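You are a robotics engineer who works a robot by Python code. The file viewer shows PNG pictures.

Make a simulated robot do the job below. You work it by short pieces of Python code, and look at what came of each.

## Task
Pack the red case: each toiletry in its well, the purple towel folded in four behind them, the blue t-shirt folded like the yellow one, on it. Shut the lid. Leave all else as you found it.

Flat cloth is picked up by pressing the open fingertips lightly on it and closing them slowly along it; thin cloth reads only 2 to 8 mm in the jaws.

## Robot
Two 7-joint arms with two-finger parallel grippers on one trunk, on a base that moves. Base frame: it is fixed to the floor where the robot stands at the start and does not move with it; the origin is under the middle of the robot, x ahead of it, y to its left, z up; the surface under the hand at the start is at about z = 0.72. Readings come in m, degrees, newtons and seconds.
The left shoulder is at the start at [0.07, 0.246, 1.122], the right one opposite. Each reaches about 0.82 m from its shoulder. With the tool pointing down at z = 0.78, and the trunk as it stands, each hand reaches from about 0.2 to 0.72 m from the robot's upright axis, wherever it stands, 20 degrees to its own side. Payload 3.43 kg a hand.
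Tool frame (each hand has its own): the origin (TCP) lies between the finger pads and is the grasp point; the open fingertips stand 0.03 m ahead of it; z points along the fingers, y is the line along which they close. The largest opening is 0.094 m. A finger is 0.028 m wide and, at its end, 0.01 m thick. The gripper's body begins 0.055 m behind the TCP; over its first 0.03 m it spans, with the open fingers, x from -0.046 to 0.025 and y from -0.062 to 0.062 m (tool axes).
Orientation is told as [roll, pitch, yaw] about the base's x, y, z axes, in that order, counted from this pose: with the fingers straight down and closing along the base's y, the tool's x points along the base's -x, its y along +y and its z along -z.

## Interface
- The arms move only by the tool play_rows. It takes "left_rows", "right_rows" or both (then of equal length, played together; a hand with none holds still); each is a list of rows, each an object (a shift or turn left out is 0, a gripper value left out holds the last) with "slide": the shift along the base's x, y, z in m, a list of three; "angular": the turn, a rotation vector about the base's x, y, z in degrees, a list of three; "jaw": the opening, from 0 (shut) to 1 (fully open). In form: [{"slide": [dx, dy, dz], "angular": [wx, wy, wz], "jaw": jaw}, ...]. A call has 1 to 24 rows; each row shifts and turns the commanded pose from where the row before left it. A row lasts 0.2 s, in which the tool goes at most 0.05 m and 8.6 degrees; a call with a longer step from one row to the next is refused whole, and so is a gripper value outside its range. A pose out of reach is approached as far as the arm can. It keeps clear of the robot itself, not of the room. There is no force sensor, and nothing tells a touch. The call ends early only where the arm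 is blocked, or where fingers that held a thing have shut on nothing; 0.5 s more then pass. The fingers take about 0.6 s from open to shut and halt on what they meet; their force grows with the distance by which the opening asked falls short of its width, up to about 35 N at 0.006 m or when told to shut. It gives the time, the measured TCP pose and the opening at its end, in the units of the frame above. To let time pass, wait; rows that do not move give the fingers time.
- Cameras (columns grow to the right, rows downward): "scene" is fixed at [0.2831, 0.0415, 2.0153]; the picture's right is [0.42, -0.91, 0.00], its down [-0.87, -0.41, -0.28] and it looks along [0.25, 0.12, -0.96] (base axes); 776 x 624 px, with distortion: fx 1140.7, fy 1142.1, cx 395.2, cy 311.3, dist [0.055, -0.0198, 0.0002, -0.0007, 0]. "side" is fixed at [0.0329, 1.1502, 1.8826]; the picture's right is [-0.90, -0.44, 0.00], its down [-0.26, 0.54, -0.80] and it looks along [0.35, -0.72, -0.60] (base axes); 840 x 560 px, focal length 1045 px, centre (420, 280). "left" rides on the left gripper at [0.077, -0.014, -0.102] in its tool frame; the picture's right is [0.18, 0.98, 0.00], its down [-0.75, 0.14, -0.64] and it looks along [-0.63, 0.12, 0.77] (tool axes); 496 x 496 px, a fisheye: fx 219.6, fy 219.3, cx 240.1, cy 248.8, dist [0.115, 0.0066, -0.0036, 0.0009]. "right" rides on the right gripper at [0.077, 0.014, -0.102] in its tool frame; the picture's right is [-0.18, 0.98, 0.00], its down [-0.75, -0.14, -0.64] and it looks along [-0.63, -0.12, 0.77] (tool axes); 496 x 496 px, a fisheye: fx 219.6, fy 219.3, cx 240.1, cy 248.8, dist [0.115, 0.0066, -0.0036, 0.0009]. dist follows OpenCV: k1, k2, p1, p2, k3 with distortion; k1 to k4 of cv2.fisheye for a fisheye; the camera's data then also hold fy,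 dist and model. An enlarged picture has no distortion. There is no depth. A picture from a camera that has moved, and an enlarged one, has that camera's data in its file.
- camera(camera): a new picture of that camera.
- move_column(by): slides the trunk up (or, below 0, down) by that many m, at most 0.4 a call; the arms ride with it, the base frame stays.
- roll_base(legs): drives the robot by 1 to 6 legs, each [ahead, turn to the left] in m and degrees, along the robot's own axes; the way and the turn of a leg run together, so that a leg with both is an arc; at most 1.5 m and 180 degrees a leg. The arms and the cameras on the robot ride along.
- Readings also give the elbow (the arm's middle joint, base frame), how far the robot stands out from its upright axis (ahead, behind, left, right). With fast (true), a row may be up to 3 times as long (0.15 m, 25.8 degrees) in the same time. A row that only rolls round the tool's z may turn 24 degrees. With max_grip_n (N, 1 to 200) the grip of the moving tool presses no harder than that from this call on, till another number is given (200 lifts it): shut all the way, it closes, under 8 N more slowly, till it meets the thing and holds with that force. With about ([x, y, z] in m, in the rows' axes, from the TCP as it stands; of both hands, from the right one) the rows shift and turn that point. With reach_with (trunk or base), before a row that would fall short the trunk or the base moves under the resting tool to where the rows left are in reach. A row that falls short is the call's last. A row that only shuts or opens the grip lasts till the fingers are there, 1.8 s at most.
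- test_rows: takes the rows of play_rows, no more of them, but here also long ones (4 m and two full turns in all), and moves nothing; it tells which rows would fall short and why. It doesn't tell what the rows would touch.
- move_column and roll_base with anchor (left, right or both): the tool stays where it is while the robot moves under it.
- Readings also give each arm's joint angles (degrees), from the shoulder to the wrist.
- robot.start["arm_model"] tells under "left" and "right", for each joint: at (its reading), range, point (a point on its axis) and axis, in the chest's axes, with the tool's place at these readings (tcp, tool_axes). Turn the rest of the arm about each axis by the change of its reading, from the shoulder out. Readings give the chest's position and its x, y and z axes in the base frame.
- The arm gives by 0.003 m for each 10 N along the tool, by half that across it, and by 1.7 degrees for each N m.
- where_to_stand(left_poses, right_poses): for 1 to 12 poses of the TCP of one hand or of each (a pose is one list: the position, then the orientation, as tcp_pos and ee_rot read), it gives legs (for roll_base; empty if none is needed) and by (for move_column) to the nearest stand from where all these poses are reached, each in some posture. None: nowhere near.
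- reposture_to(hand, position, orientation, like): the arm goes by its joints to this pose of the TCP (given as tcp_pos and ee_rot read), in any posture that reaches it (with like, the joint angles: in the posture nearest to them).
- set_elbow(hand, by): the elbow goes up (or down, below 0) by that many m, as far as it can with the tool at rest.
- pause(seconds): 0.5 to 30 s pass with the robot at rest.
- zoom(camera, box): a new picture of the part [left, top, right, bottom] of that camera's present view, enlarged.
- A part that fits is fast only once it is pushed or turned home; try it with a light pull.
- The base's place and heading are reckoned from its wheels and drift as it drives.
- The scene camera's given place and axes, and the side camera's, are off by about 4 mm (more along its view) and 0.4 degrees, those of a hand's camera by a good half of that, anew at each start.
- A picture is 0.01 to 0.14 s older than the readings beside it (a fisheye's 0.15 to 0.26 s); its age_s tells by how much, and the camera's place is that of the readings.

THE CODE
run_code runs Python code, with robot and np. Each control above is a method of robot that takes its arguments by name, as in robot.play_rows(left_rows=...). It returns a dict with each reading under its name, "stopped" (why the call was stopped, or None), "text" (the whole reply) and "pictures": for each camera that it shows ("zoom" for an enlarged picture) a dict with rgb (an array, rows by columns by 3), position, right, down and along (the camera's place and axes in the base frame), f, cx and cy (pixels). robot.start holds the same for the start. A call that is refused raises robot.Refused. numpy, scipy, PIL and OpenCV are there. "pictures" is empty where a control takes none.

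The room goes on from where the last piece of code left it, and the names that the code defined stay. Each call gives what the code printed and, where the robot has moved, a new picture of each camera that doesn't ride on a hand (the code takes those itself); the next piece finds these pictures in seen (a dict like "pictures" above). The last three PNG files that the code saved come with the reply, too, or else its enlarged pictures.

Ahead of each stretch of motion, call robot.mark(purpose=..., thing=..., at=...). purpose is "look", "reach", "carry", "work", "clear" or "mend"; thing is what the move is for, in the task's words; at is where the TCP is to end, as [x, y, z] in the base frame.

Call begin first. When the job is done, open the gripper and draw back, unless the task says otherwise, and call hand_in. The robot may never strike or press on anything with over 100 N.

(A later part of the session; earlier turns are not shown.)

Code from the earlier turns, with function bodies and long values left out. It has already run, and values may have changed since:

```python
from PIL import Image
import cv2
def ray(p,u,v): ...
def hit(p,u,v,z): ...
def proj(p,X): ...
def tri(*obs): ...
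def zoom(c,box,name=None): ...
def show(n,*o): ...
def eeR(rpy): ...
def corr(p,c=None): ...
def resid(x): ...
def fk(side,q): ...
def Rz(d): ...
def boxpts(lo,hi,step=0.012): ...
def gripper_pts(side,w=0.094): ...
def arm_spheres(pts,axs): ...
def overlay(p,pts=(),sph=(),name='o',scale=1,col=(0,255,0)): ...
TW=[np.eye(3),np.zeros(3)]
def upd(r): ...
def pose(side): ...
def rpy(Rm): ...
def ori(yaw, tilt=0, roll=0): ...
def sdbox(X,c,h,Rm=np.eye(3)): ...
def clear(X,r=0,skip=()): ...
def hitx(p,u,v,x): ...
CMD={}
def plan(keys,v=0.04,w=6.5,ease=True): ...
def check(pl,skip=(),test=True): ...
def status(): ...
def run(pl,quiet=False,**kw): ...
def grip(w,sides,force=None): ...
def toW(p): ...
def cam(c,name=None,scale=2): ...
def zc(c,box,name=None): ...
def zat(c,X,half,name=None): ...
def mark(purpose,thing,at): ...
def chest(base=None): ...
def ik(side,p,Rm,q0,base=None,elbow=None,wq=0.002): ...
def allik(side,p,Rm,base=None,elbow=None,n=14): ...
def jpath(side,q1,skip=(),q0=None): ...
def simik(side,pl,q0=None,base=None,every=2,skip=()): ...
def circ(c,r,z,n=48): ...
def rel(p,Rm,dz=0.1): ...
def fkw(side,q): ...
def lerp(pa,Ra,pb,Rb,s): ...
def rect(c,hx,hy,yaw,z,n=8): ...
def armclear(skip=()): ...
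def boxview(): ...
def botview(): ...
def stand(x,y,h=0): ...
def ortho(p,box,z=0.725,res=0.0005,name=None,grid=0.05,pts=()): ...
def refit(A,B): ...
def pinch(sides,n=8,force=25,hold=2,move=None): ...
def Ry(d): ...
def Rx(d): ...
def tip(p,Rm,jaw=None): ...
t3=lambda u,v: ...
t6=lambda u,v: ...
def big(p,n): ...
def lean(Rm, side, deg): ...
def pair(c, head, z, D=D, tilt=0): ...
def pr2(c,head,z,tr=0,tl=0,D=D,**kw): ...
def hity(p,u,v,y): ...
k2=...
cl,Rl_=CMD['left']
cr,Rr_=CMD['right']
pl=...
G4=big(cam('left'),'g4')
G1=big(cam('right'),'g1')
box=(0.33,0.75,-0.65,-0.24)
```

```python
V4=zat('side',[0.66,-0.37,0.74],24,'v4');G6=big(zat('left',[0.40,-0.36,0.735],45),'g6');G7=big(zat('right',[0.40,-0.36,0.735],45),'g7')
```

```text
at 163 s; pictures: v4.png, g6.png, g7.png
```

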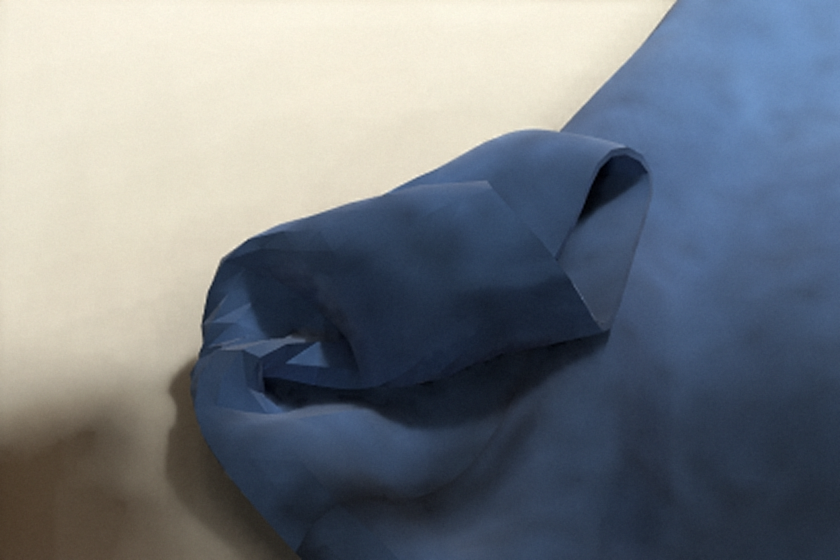

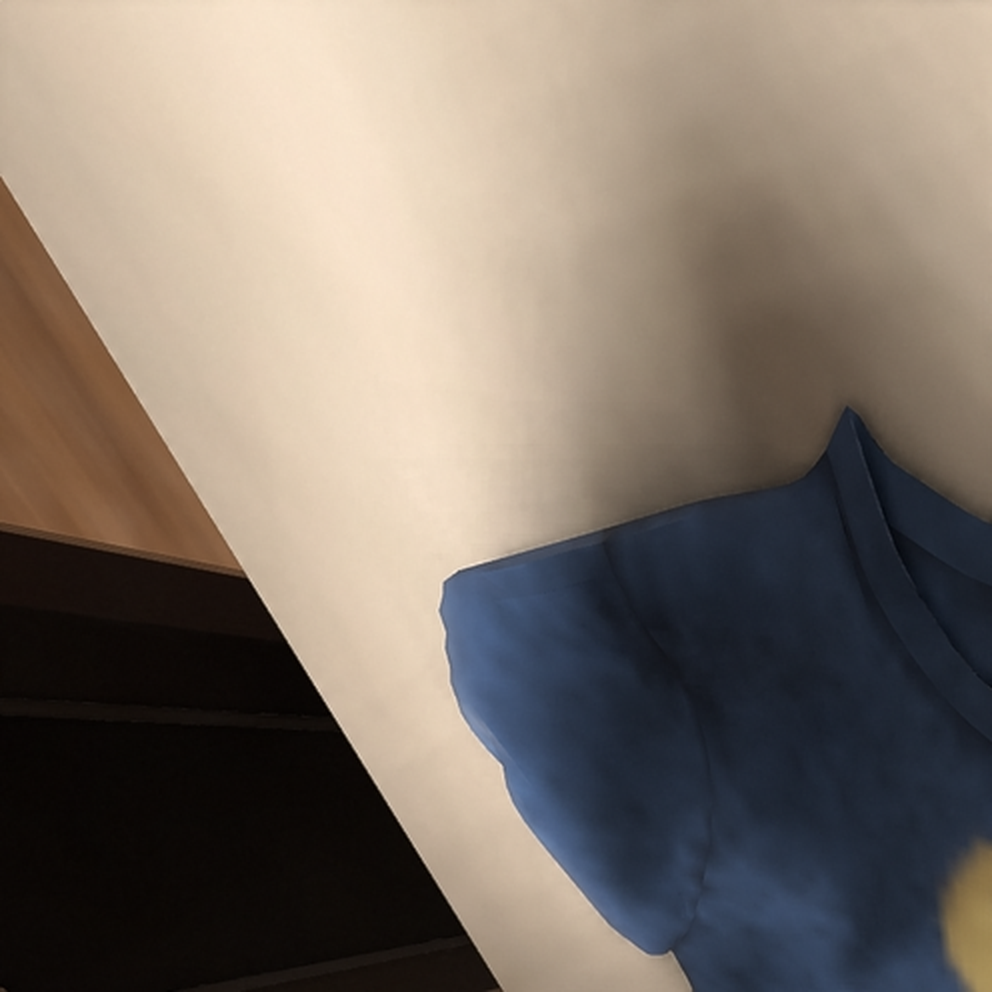

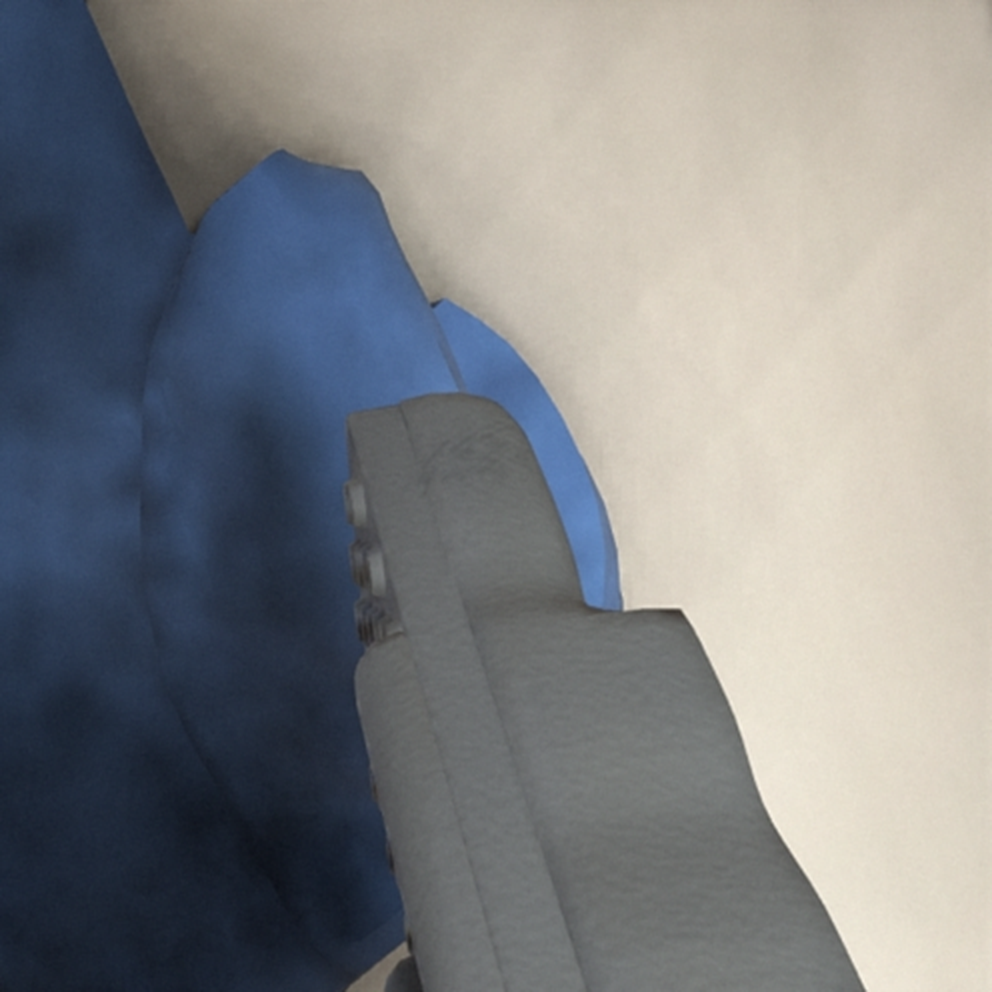

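```python
gL=np.array([0.474,-0.325,0.7215]);gR=np.array([0.4575,-0.573,0.7215])
hd_=np.degrees(np.arctan2(*(gL-gR)[[1,0]]));print(hd_,np.linalg.norm(gL-gR))
RL=ori(hd_-180);RR=ori(hd_)
p1=gR+[0,0,0.03+0.075]
q1,e,el,sp=ik('right',p1,RR,np.array([110,20,45,110,-85,-45,10.]),elbow=[0.42,-0.80,1.25]);print(np.round(q1),e,el)
for m in jpath('right',q1)[::2]: print(m)
```

```text
86.19359220427128 0.24854828504739268
[100.  27.  40. 123. -95. -56.  28.] 9.48713407001104e-08 [ 0.4692 -0.8152  1.2488]
(np.float64(0.0), array([ 0.423, -0.43 ,  0.879]), (0.1289, 'table'), (0.2541, 'table'))
(np.float64(0.1), array([ 0.445, -0.4  ,  0.883]), (0.1299, 'table'), (0.2544, 'table'))
(np.float64(0.2), array([ 0.45 , -0.375,  0.893]), (0.1355, 'table'), (0.2558, 'table'))
(np.float64(0.3), array([ 0.44 , -0.361,  0.905]), (0.1419, 'table'), (0.2567, 'table'))
(np.float64(0.4), array([ 0.422, -0.362,  0.913]), (0.145, 'table'), (0.2558, 'table'))
(np.float64(0.5), array([ 0.401, -0.38 ,  0.912]), (0.141, 'table'), (0.2519, 'table'))
(np.float64(0.6), array([ 0.385, -0.411,  0.903]), (0.1287, 'table'), (0.2448, 'table'))
(np.float64(0.7), array([ 0.38 , -0.451,  0.885]), (0.1102, 'table'), (0.2347, 'table'))
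(np.float64(0.8), array([ 0.391, -0.495,  0.862]), (0.0906, 'table'), (0.223, 'table'))
(np.float64(0.9), array([ 0.417, -0.537,  0.84 ]), (0.0771, 'table'), (0.2113, 'table'))
(np.float64(1.0), array([ 0.458, -0.573,  0.826]), (0.0765, 'table'), (0.2015, 'table'))
at 163 s; pictures: none, as the robot has not moved
```

```python
def repost(side,p,Rm,q):
    po=TW[0].T@(np.array(p)-TW[1]);r=upd(robot.reposture_to(hand=side,position=po.tolist(),orientation=rpy(TW[0].T@Rm).tolist(),like=np.array(q).tolist()));print('reposture',r['stopped']);CMD.pop(side,None)
mark('reach','blue t-shirt',gR+[0,0,0.03])
repost('right',p1,RR,q1);CMD.clear()
pl=plan([{'left':tip(gL+[0.01,-0.004,0.04],RL,0.038),'right':tip(gR+[0,0,0.035],RR,0.038)},{'left':tip(gL,RL),'right':tip(gR,RR),'n':3.5}]);check(pl);run(pl)
V2=zat('side',[0.53,-0.42,0.73],100,'v2');G4=big(cam('left'),'g4');G1=big(cam('right'),'g1')
```

```text
reposture None
left N 10 min clear (0.0015, 'table', 10)
right N 10 min clear (0.0015, 'table', 10)
every row is in reach
left err [-0.0007  0.      0.0013] ang 0.33 w 0.0373
right err [-0.0005  0.0007  0.0014] ang 0.14 w 0.0374
left [ 0.4733 -0.325   0.7528] [  0.1  -0.3 -93.9] w 0.0373 elbow [0.394, -0.043, 1.102] q [61.2, 42.2, 70.5, 111.1, -106.1, -75.9, 9.5]
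right [ 0.457  -0.5723  0.7529] [ 0.1  0.1 86.2] w 0.0374 elbow [0.462, -0.808, 1.187] q [87.2, 23.7, 40.3, 112.0, -103.4, -53.0, 28.1]
t 169.7 base [0.1203, -0.466, -0.3] chest [0.1217, -0.462, 1.2232]
at 170 s; pictures: scene, side, v2.png, g4.png, g1.png
```

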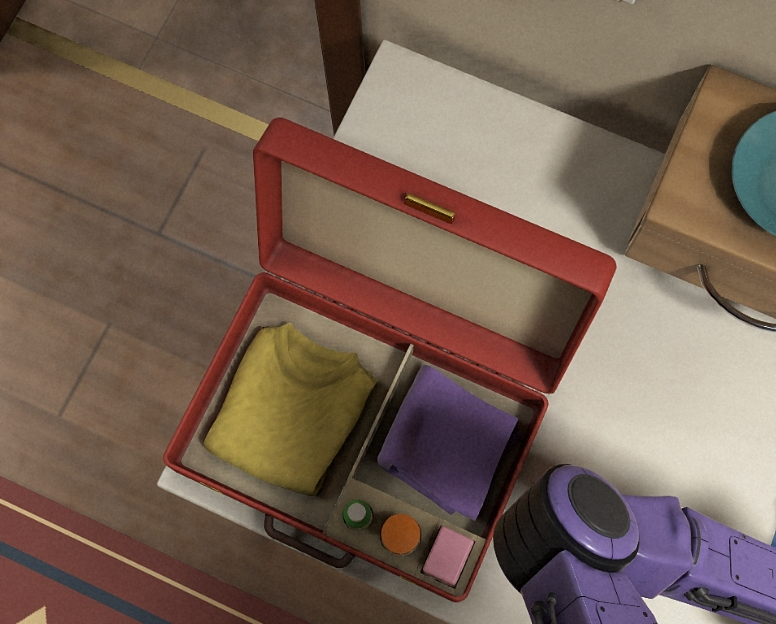

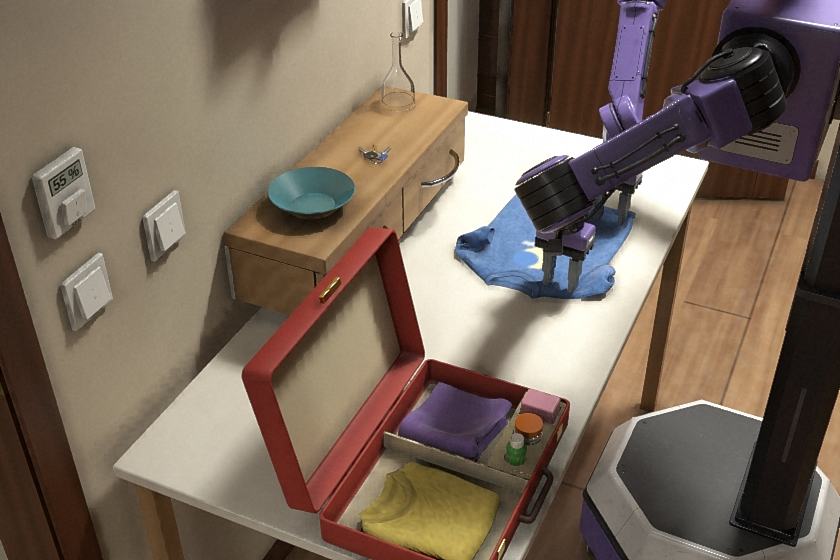

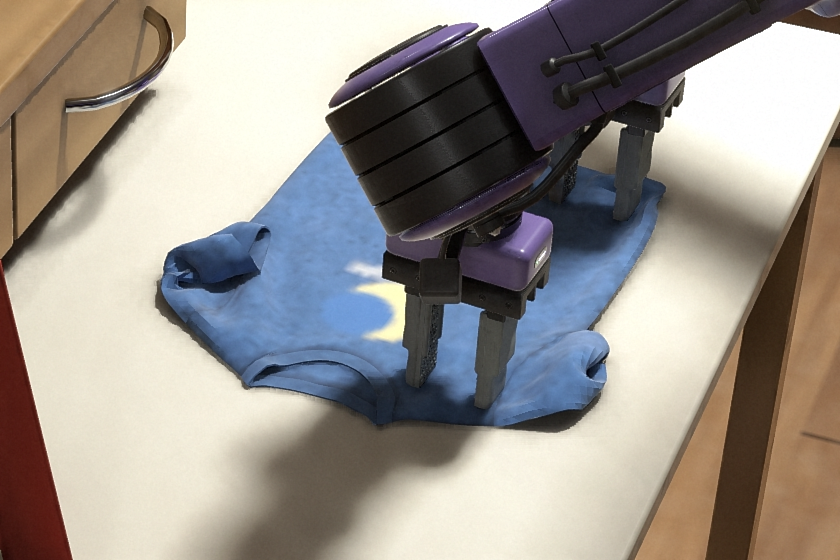

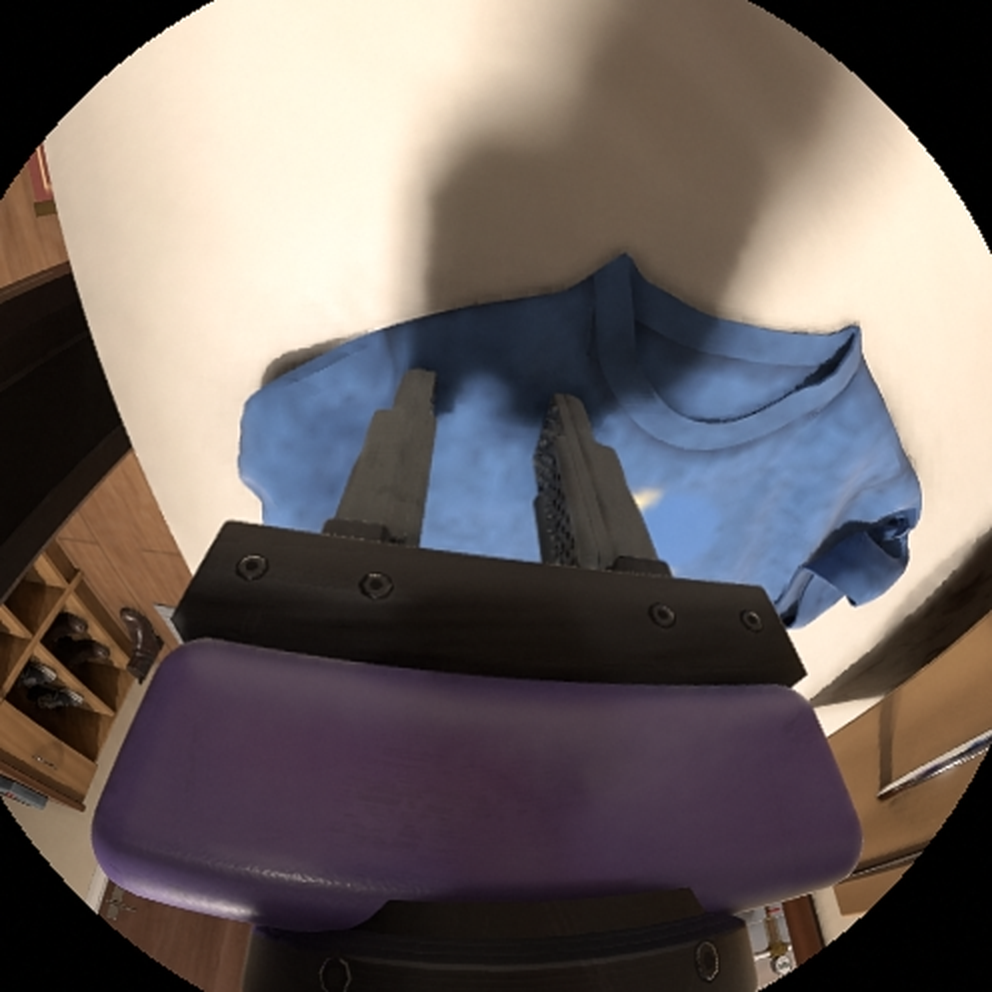

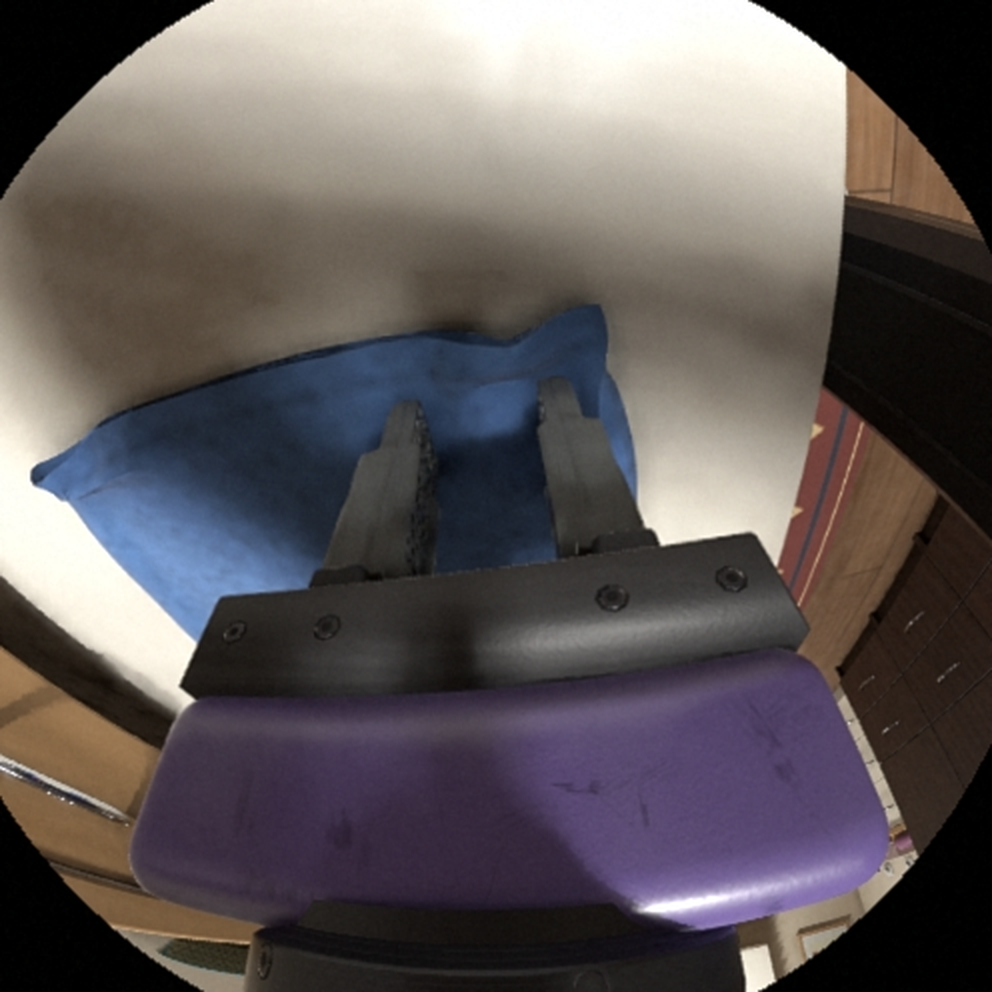

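```python
mark('work','blue t-shirt',gL+[0.1,0,0.17])
pinch(['left','right'],n=7,force=30)
nrm=Rz(hd_-90)@[1,0,0];alo=Rz(hd_)@[1,0,0]
def fold_key(d,z,tilt=0,sp=0.001,**kw):
    Rt=Rz(hd_-90)@Ry(-tilt)
    return {'left':tip(np.r_[(gL+nrm*d+alo*sp)[:2],z],Rt@ori(-90)),'right':tip(np.r_[(gR+nrm*d-alo*sp)[:2],z],Rt@ori(90)),**kw}
pl=plan([fold_key(0.015,0.76,v=.018),fold_key(0.055,0.82,v=.025),fold_key(0.105,0.862,v=.025)]);check(pl);run(pl)
V2=zat('side',[0.55,-0.42,0.78],100,'v2');G4=big(cam('left'),'g4');G1=big(cam('right'),'g1')
```

```text
pinch None [(0.0038, array([ 0.4729, -0.3253,  0.7529])), (0.0034, array([ 0.4569, -0.5723,  0.7529]))]
left N 8 min clear (0.0015, 'table', 0)
right N 8 min clear (0.0015, 'table', 0)
every row is in reach
left err [-0.0004  0.0007  0.0007] ang 0.46 w 0.0038
right err [-0.0004  0.0009  0.0001] ang 0.4 w 0.0034
left [ 0.5785 -0.3303  0.8927] [ -0.4  -0.1 -94. ] w 0.0038 elbow [0.423, -0.045, 1.168] q [77.7, 41.9, 80.7, 108.0, -76.9, -91.3, 2.2]
right [ 0.5618 -0.5801  0.8921] [-0.1  0.  86.6] w 0.0034 elbow [0.445, -0.84, 1.276] q [106.1, 31.1, 48.2, 111.2, -70.8, -63.7, 4.5]
t 176.0 base [0.1203, -0.466, -0.3] chest [0.1223, -0.4617, 1.2231]
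at 176 s; pictures: scene, side, v2.png, g4.png, g1.png
```

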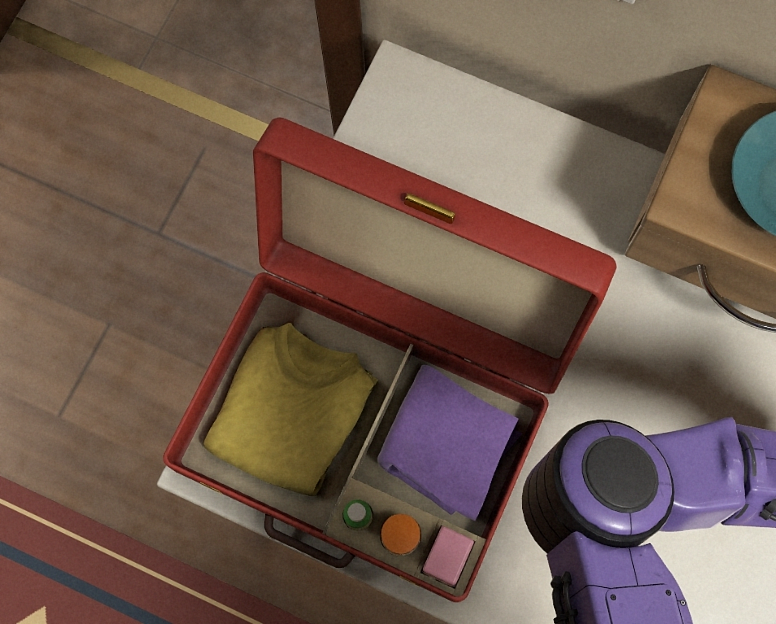

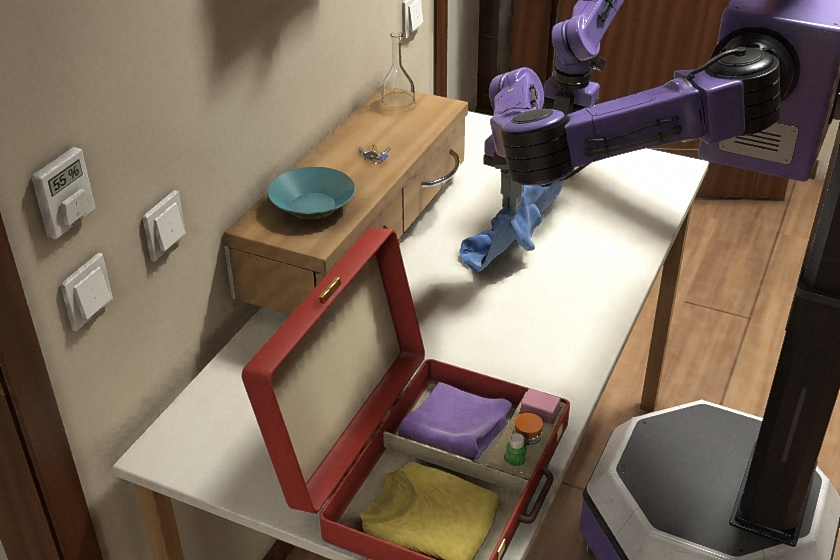

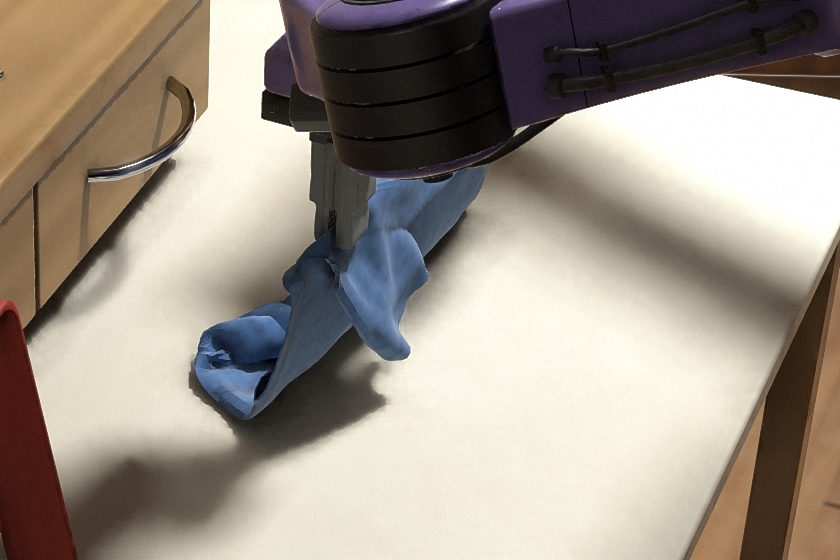

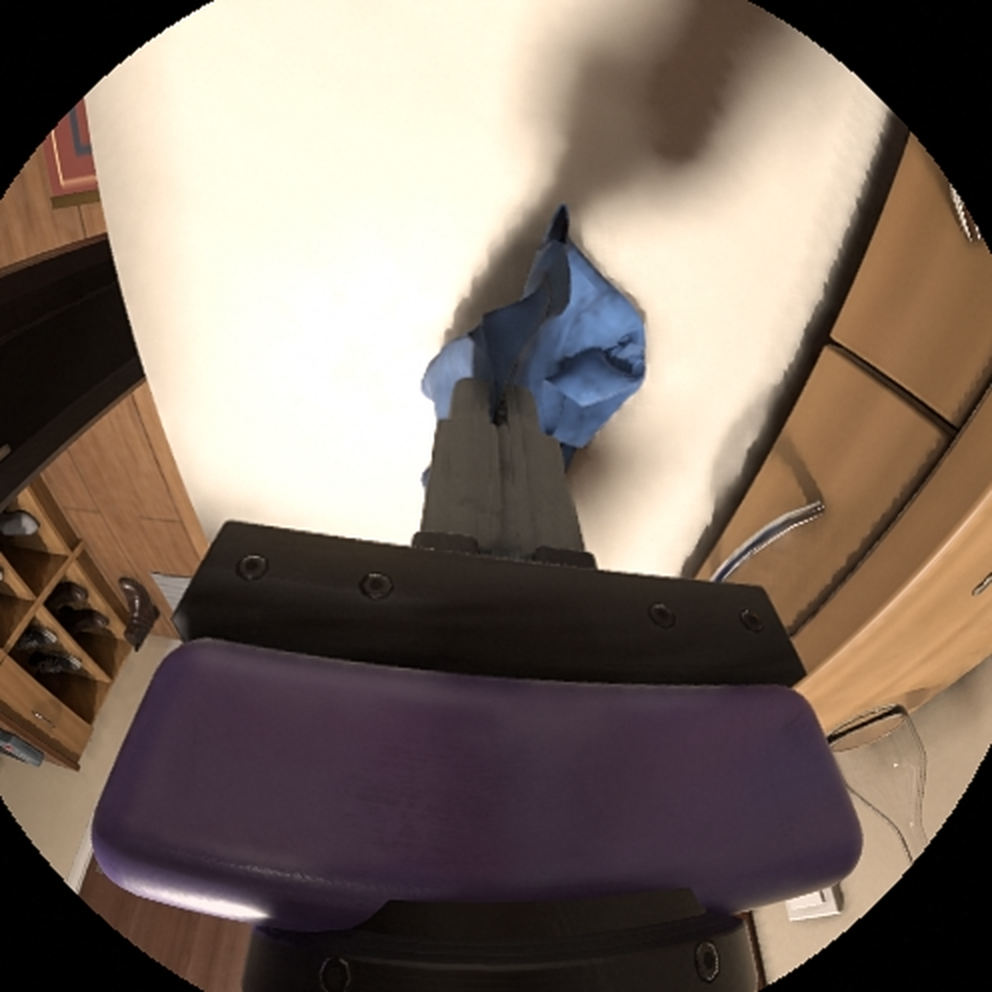

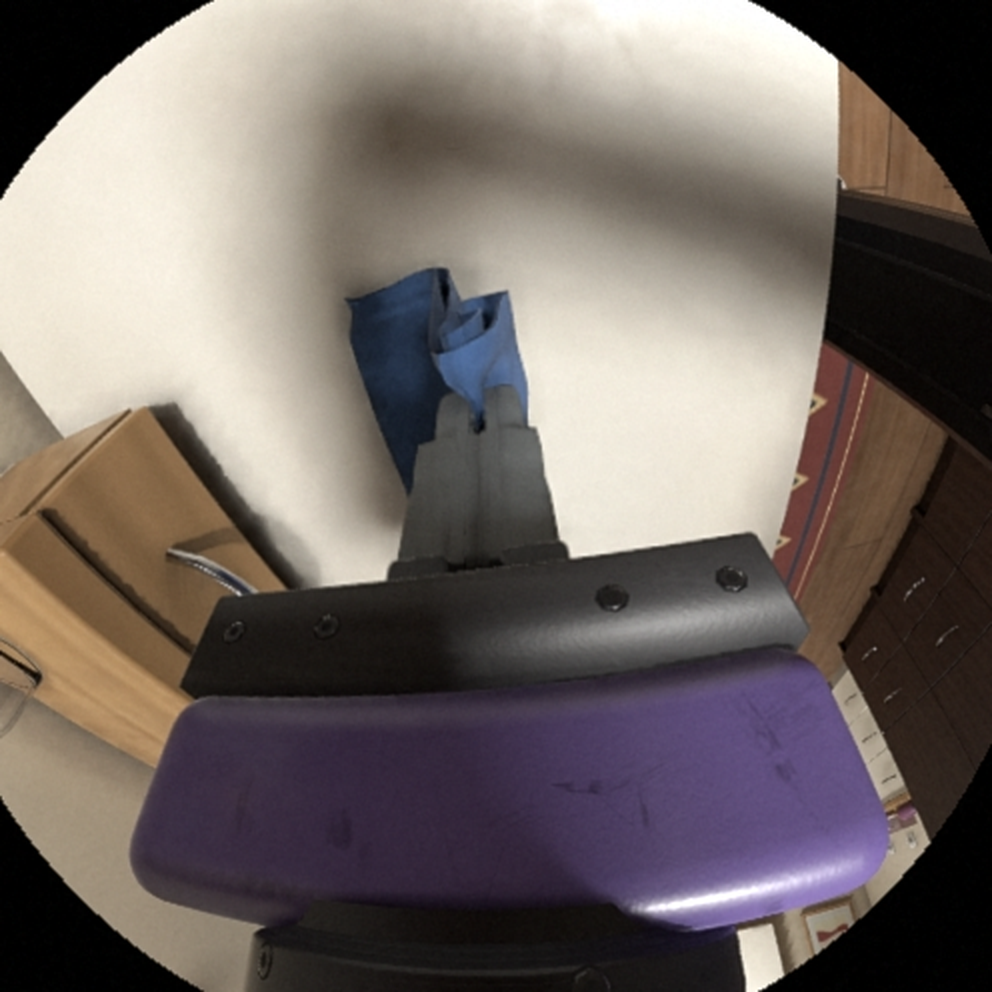

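```python
V3=zat('side',[0.565,-0.36,0.80],42,'v3');G5=big(zc('left',[190,140,300,250]),'g5');G6=big(zc('right',[185,120,285,220]),'g6')
for y in (-0.33,-0.35,-0.37): print(y,hity(V2,405,358,y),hity(V2,428,275,y-0.06))
print(tri((V2,408,352),(G4,423/2,380/2)))
```

```text
-0.33 [ 0.5275 -0.33    0.7821] [ 0.5358 -0.39    0.8081]
-0.35 [ 0.5342 -0.35    0.7673] [ 0.5423 -0.41    0.7942]
-0.37 [ 0.5408 -0.37    0.7524] [ 0.5488 -0.43    0.7802]
(array([ 0.5424, -0.371 ,  0.755 ]), [0.0031, 0.0031])
at 176 s; pictures: v3.png, g5.png, g6.png
```

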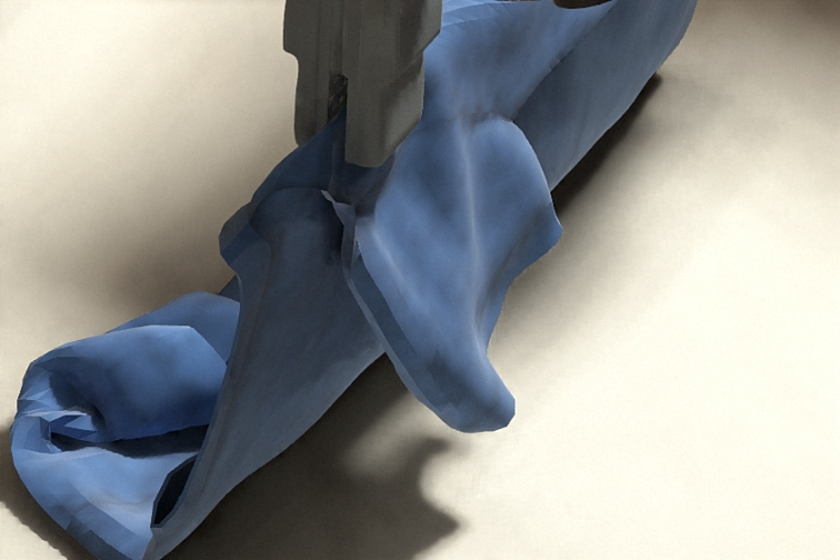

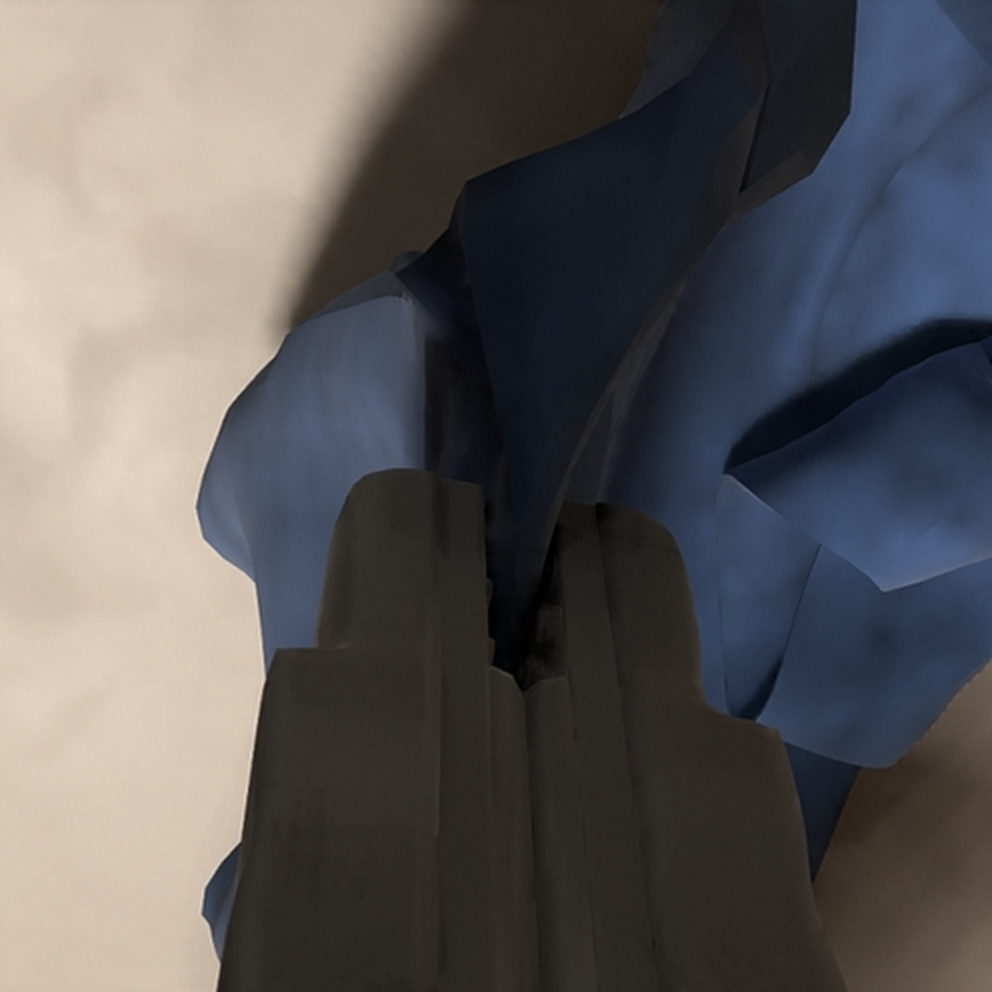

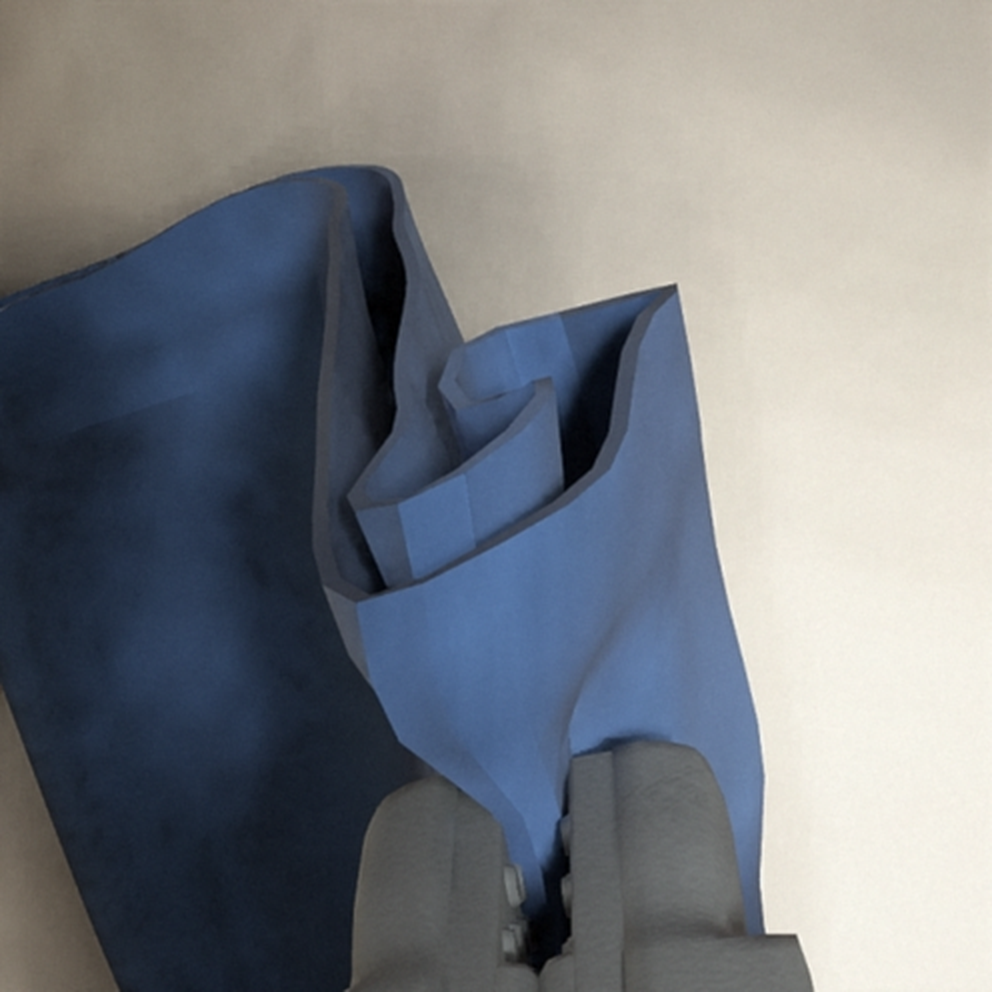

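```python
import inspect
status()
```

```text
left [ 0.5785 -0.3303  0.8927] [ -0.4  -0.1 -94. ] w 0.0038 elbow [0.423, -0.045, 1.168] q [77.7, 41.9, 80.7, 108.0, -76.9, -91.3, 2.2]
right [ 0.5618 -0.5801  0.8921] [-0.1  0.  86.6] w 0.0034 elbow [0.445, -0.84, 1.276] q [106.1, 31.1, 48.2, 111.2, -70.8, -63.7, 4.5]
t 176.0 base [0.1203, -0.466, -0.3] chest [0.1223, -0.4617, 1.2231]
at 176 s; pictures: none, as the robot has not moved
```

```python
z1=zat('side',[0.54,-0.45,0.79],110,'a1')
z2=zat('scene',[0.54,-0.45,0.76],200,'a2')
pL=cam('left');pR=cam('right')
Image.fromarray(np.hstack([cv2.resize(pL['rgb'],None,fx=1.5,fy=1.5,interpolation=cv2.INTER_CUBIC),cv2.resize(pR['rgb'],None,fx=1.5,fy=1.5,interpolation=cv2.INTER_CUBIC)])).save('a3.png')
```

```text
at 176 s; pictures: a1.png, a2.png, a3.png
```

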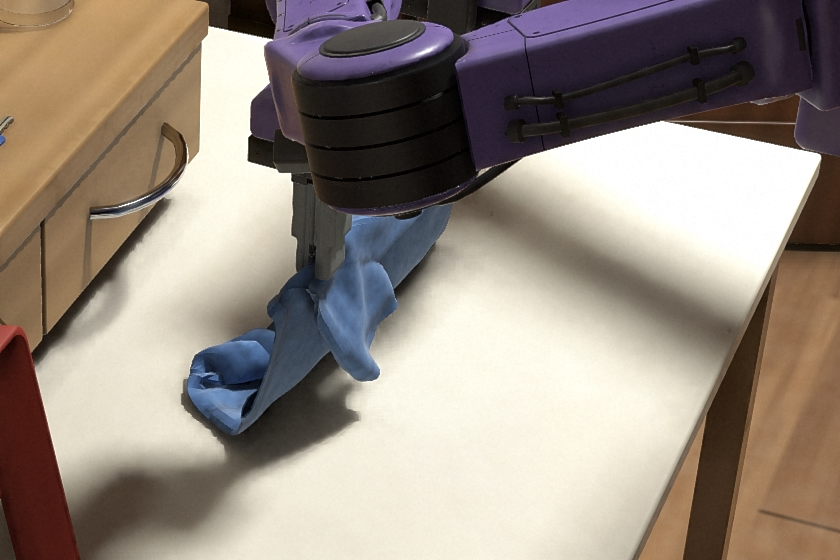

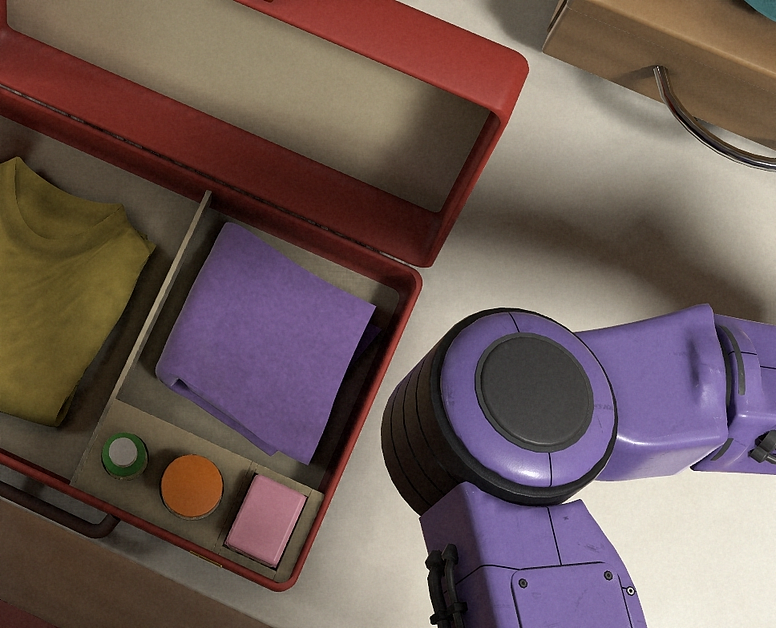

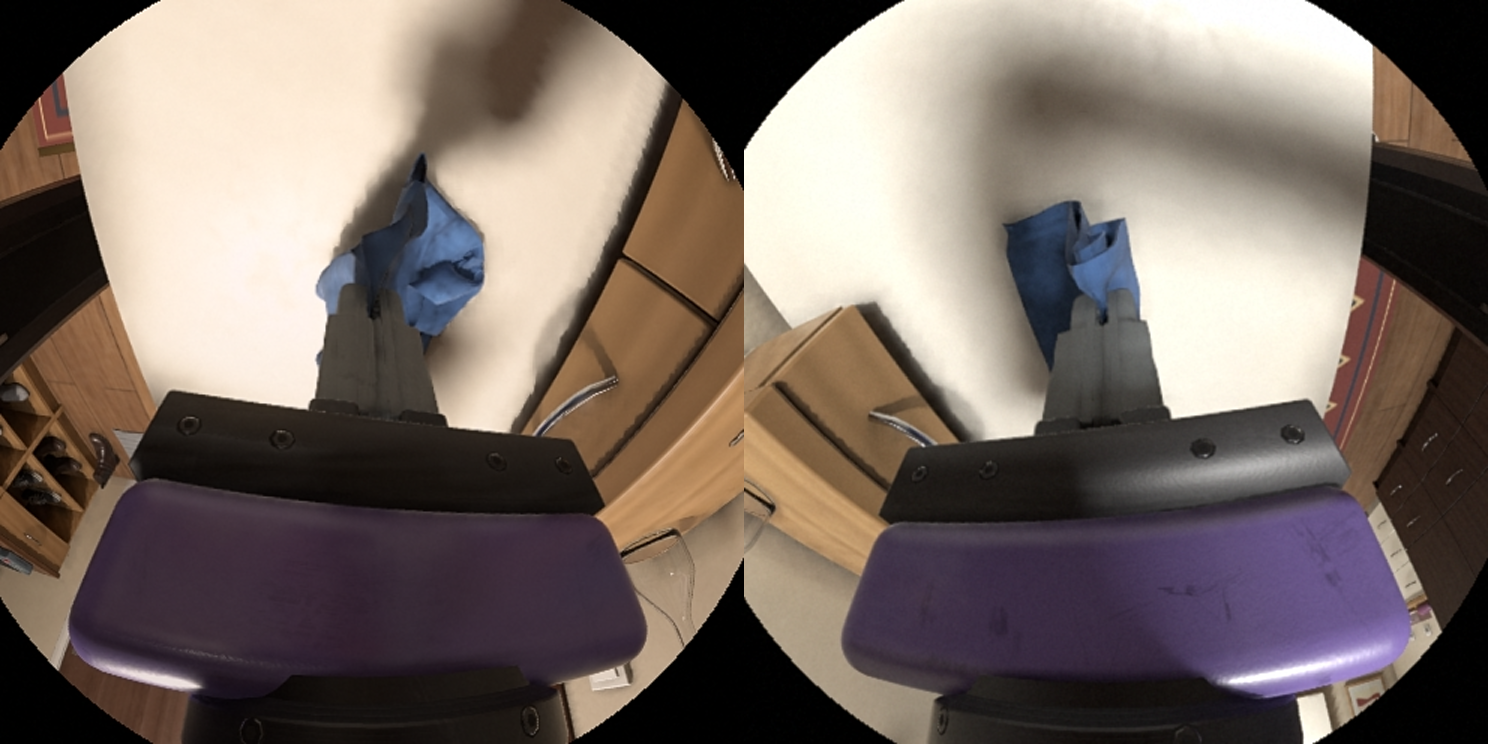

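```python
pl=plan([fold_key(0.105,0.832,tilt=22)],v=0.025,w=5)
check(pl)
mark('work','blue t-shirt',pl['poses']['left'][-1][0])
run(pl)
def views(X=[0.52,-0.45,0.78],half=110):
    zat('side',X,half,'a1')
    pL=cam('left');pR=cam('right')
    f=lambda p:cv2.resize(p['rgb'][40:290,120:370],None,fx=3,fy=3,interpolation=cv2.INTER_CUBIC)
    Image.fromarray(np.hstack([f(pL),f(pR)])).save('a3.png')
    return pL,pR
pL,pR=views()
```

```text
left N 5 min clear (0.1083, 'table', 5)
right N 5 min clear (0.1083, 'table', 5)
every row is in reach
left err [-0.0002  0.0003  0.0009] ang 0.36 w 0.0037
right err [0.0001 0.0007 0.0003] ang 0.17 w 0.0034
left [ 0.5674 -0.3299  0.8607] [ 21.7  -0.2 -93.8] w 0.0037 elbow [0.398, -0.025, 1.144] q [70.7, 47.0, 76.2, 120.5, -115.4, -82.2, 16.5]
right [ 0.5511 -0.5795  0.8601] [-21.9   0.1  86.3] w 0.0034 elbow [0.453, -0.829, 1.263] q [103.4, 28.2, 41.8, 122.0, -113.0, -64.0, 41.1]
t 177.9 base [0.1203, -0.466, -0.3] chest [0.1226, -0.462, 1.2231]
at 178 s; pictures: scene, side, a1.png, a3.png
```

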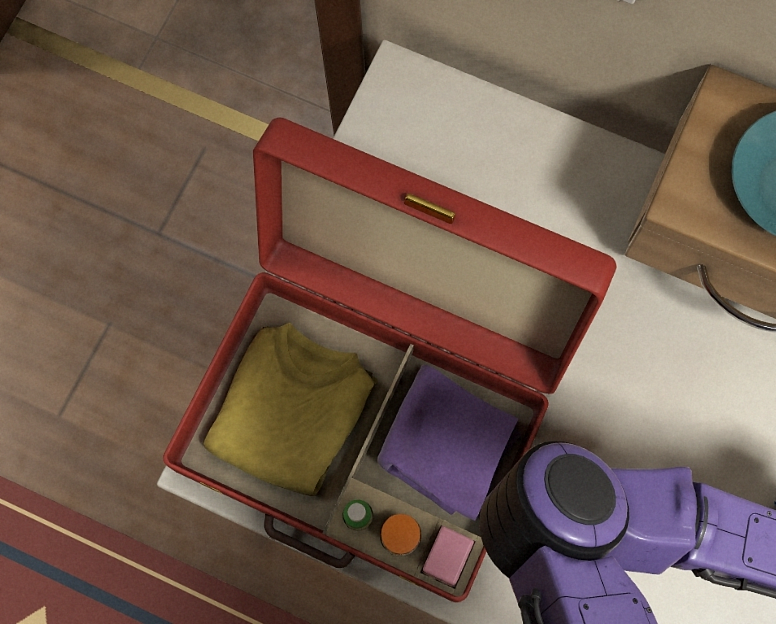

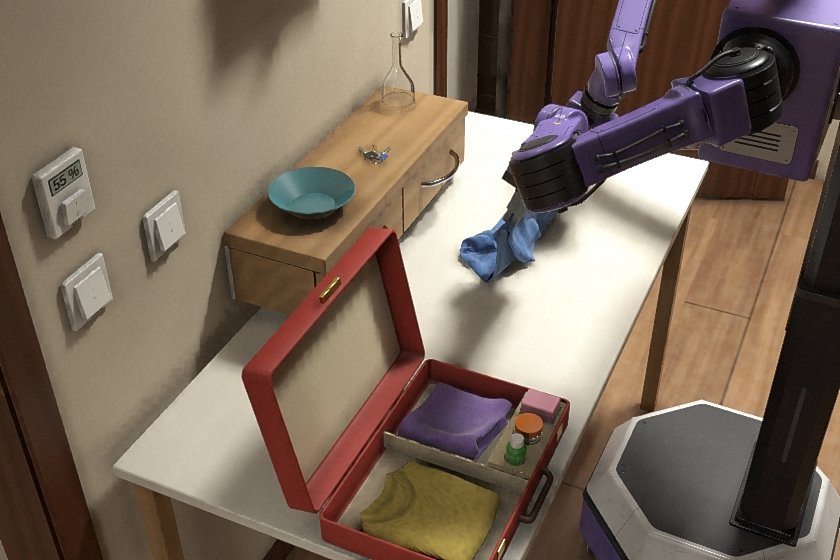

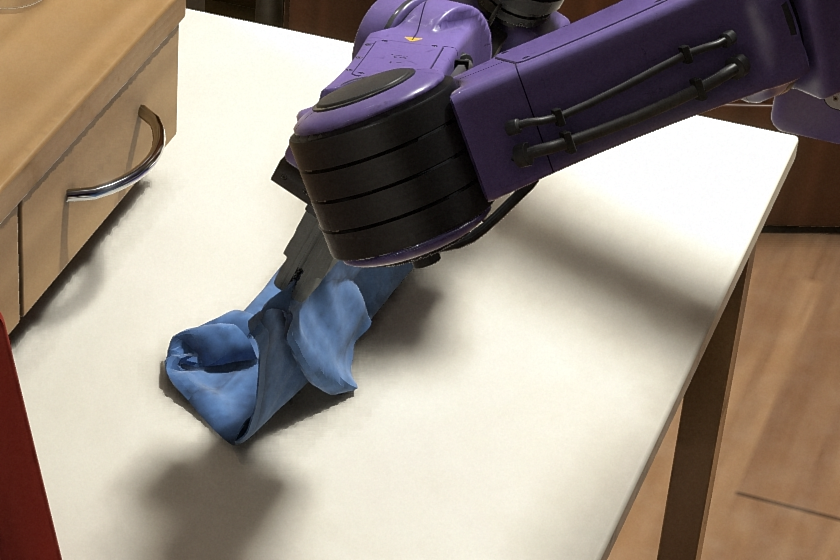

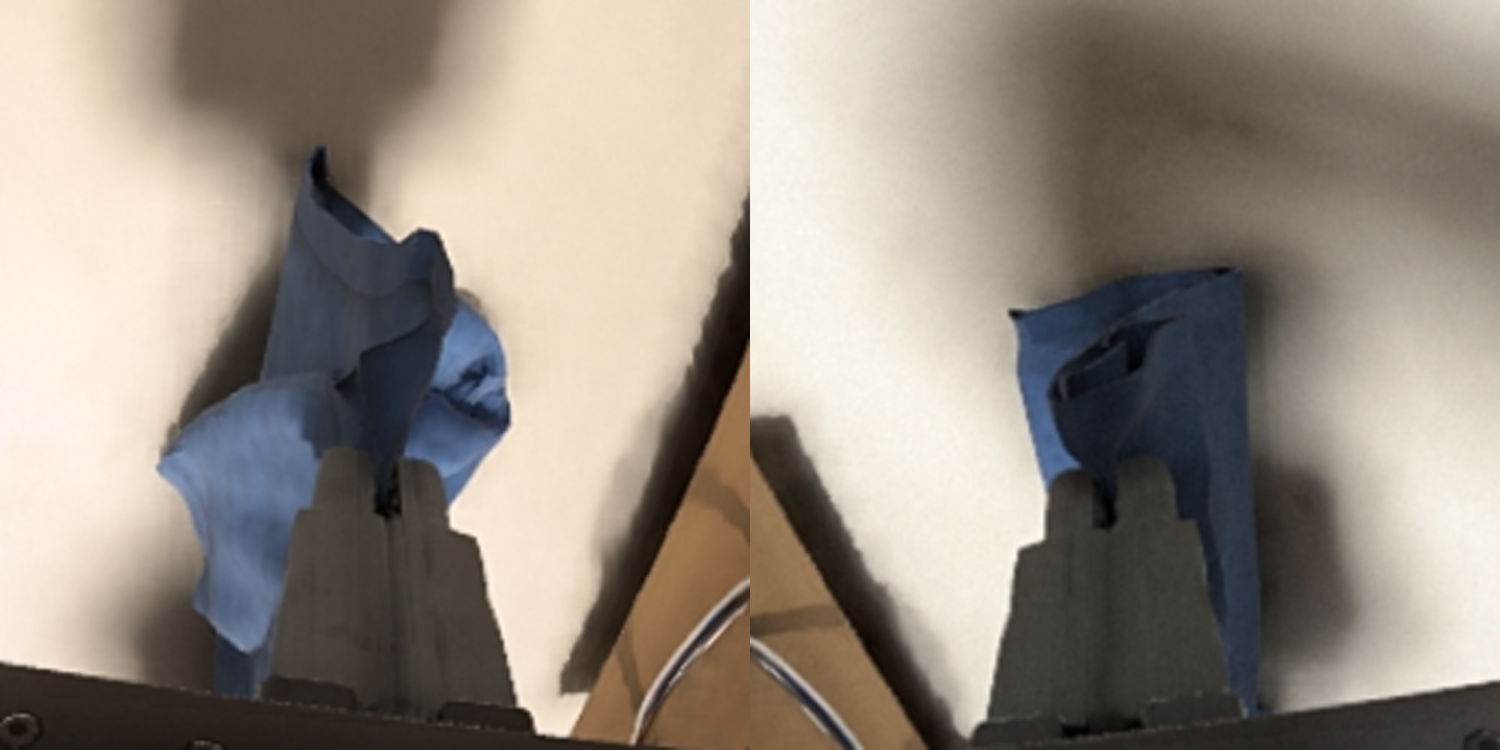

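```python
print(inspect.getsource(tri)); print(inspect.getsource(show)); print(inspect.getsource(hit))
zs=zat('side',[0.52,-0.45,0.78],110,'a1')
def lp(u,v): return (120+u/3,40+v/3)
def rp(u,v): return (120+(u-750)/3,40+v/3)
print(tri([(zs,(356,388)),(pL,lp(158,466))]))
print(tri([(zs,(371,320)),(pL,lp(195,607))]))
zat('side',[0.55,-0.38,0.77],55,'a2')
```

```text
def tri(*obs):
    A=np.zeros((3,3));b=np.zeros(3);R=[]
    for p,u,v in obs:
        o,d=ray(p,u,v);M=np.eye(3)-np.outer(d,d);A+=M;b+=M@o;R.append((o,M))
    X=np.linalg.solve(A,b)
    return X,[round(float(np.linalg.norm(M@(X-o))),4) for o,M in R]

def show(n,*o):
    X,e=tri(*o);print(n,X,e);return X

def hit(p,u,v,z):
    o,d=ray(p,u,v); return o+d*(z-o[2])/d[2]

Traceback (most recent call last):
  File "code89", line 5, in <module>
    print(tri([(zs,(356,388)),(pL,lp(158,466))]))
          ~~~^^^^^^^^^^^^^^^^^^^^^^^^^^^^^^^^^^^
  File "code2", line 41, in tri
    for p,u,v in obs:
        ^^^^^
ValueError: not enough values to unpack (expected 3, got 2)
at 178 s; pictures: a1.png
```

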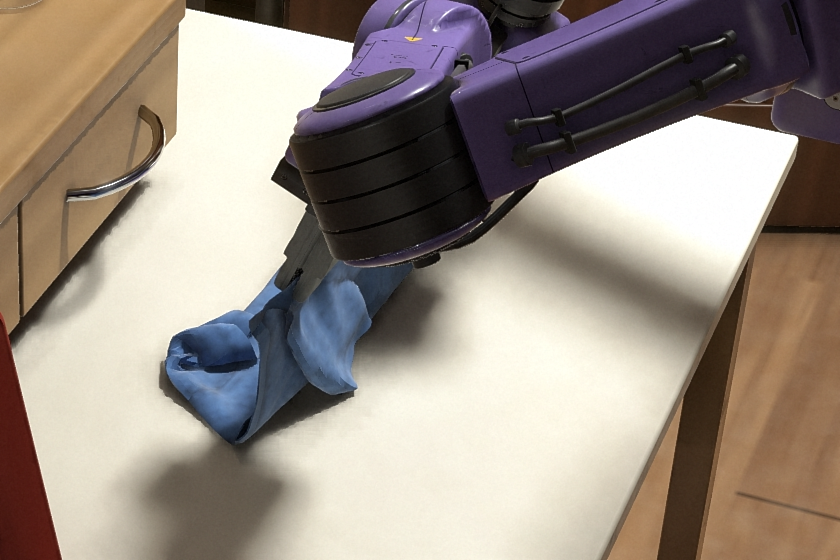

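```python
show('cuff low',(zs,356,388),(pL,*lp(158,466)))
show('cuff 2',(zs,371,320),(pL,*lp(195,607)))
show('far collar tip',(zs,240,443),(pL,*lp(320,146)))
zat('side',[0.55,-0.38,0.77],55,'a2')
```

```text
cuff low [ 0.5407 -0.3734  0.7257] [0.0006, 0.0006]
cuff 2 [ 0.5474 -0.4171  0.7574] [0.0007, 0.0007]
far collar tip [ 0.5884 -0.2627  0.7362] [0.0016, 0.0016]
at 178 s; pictures: a2.png
```

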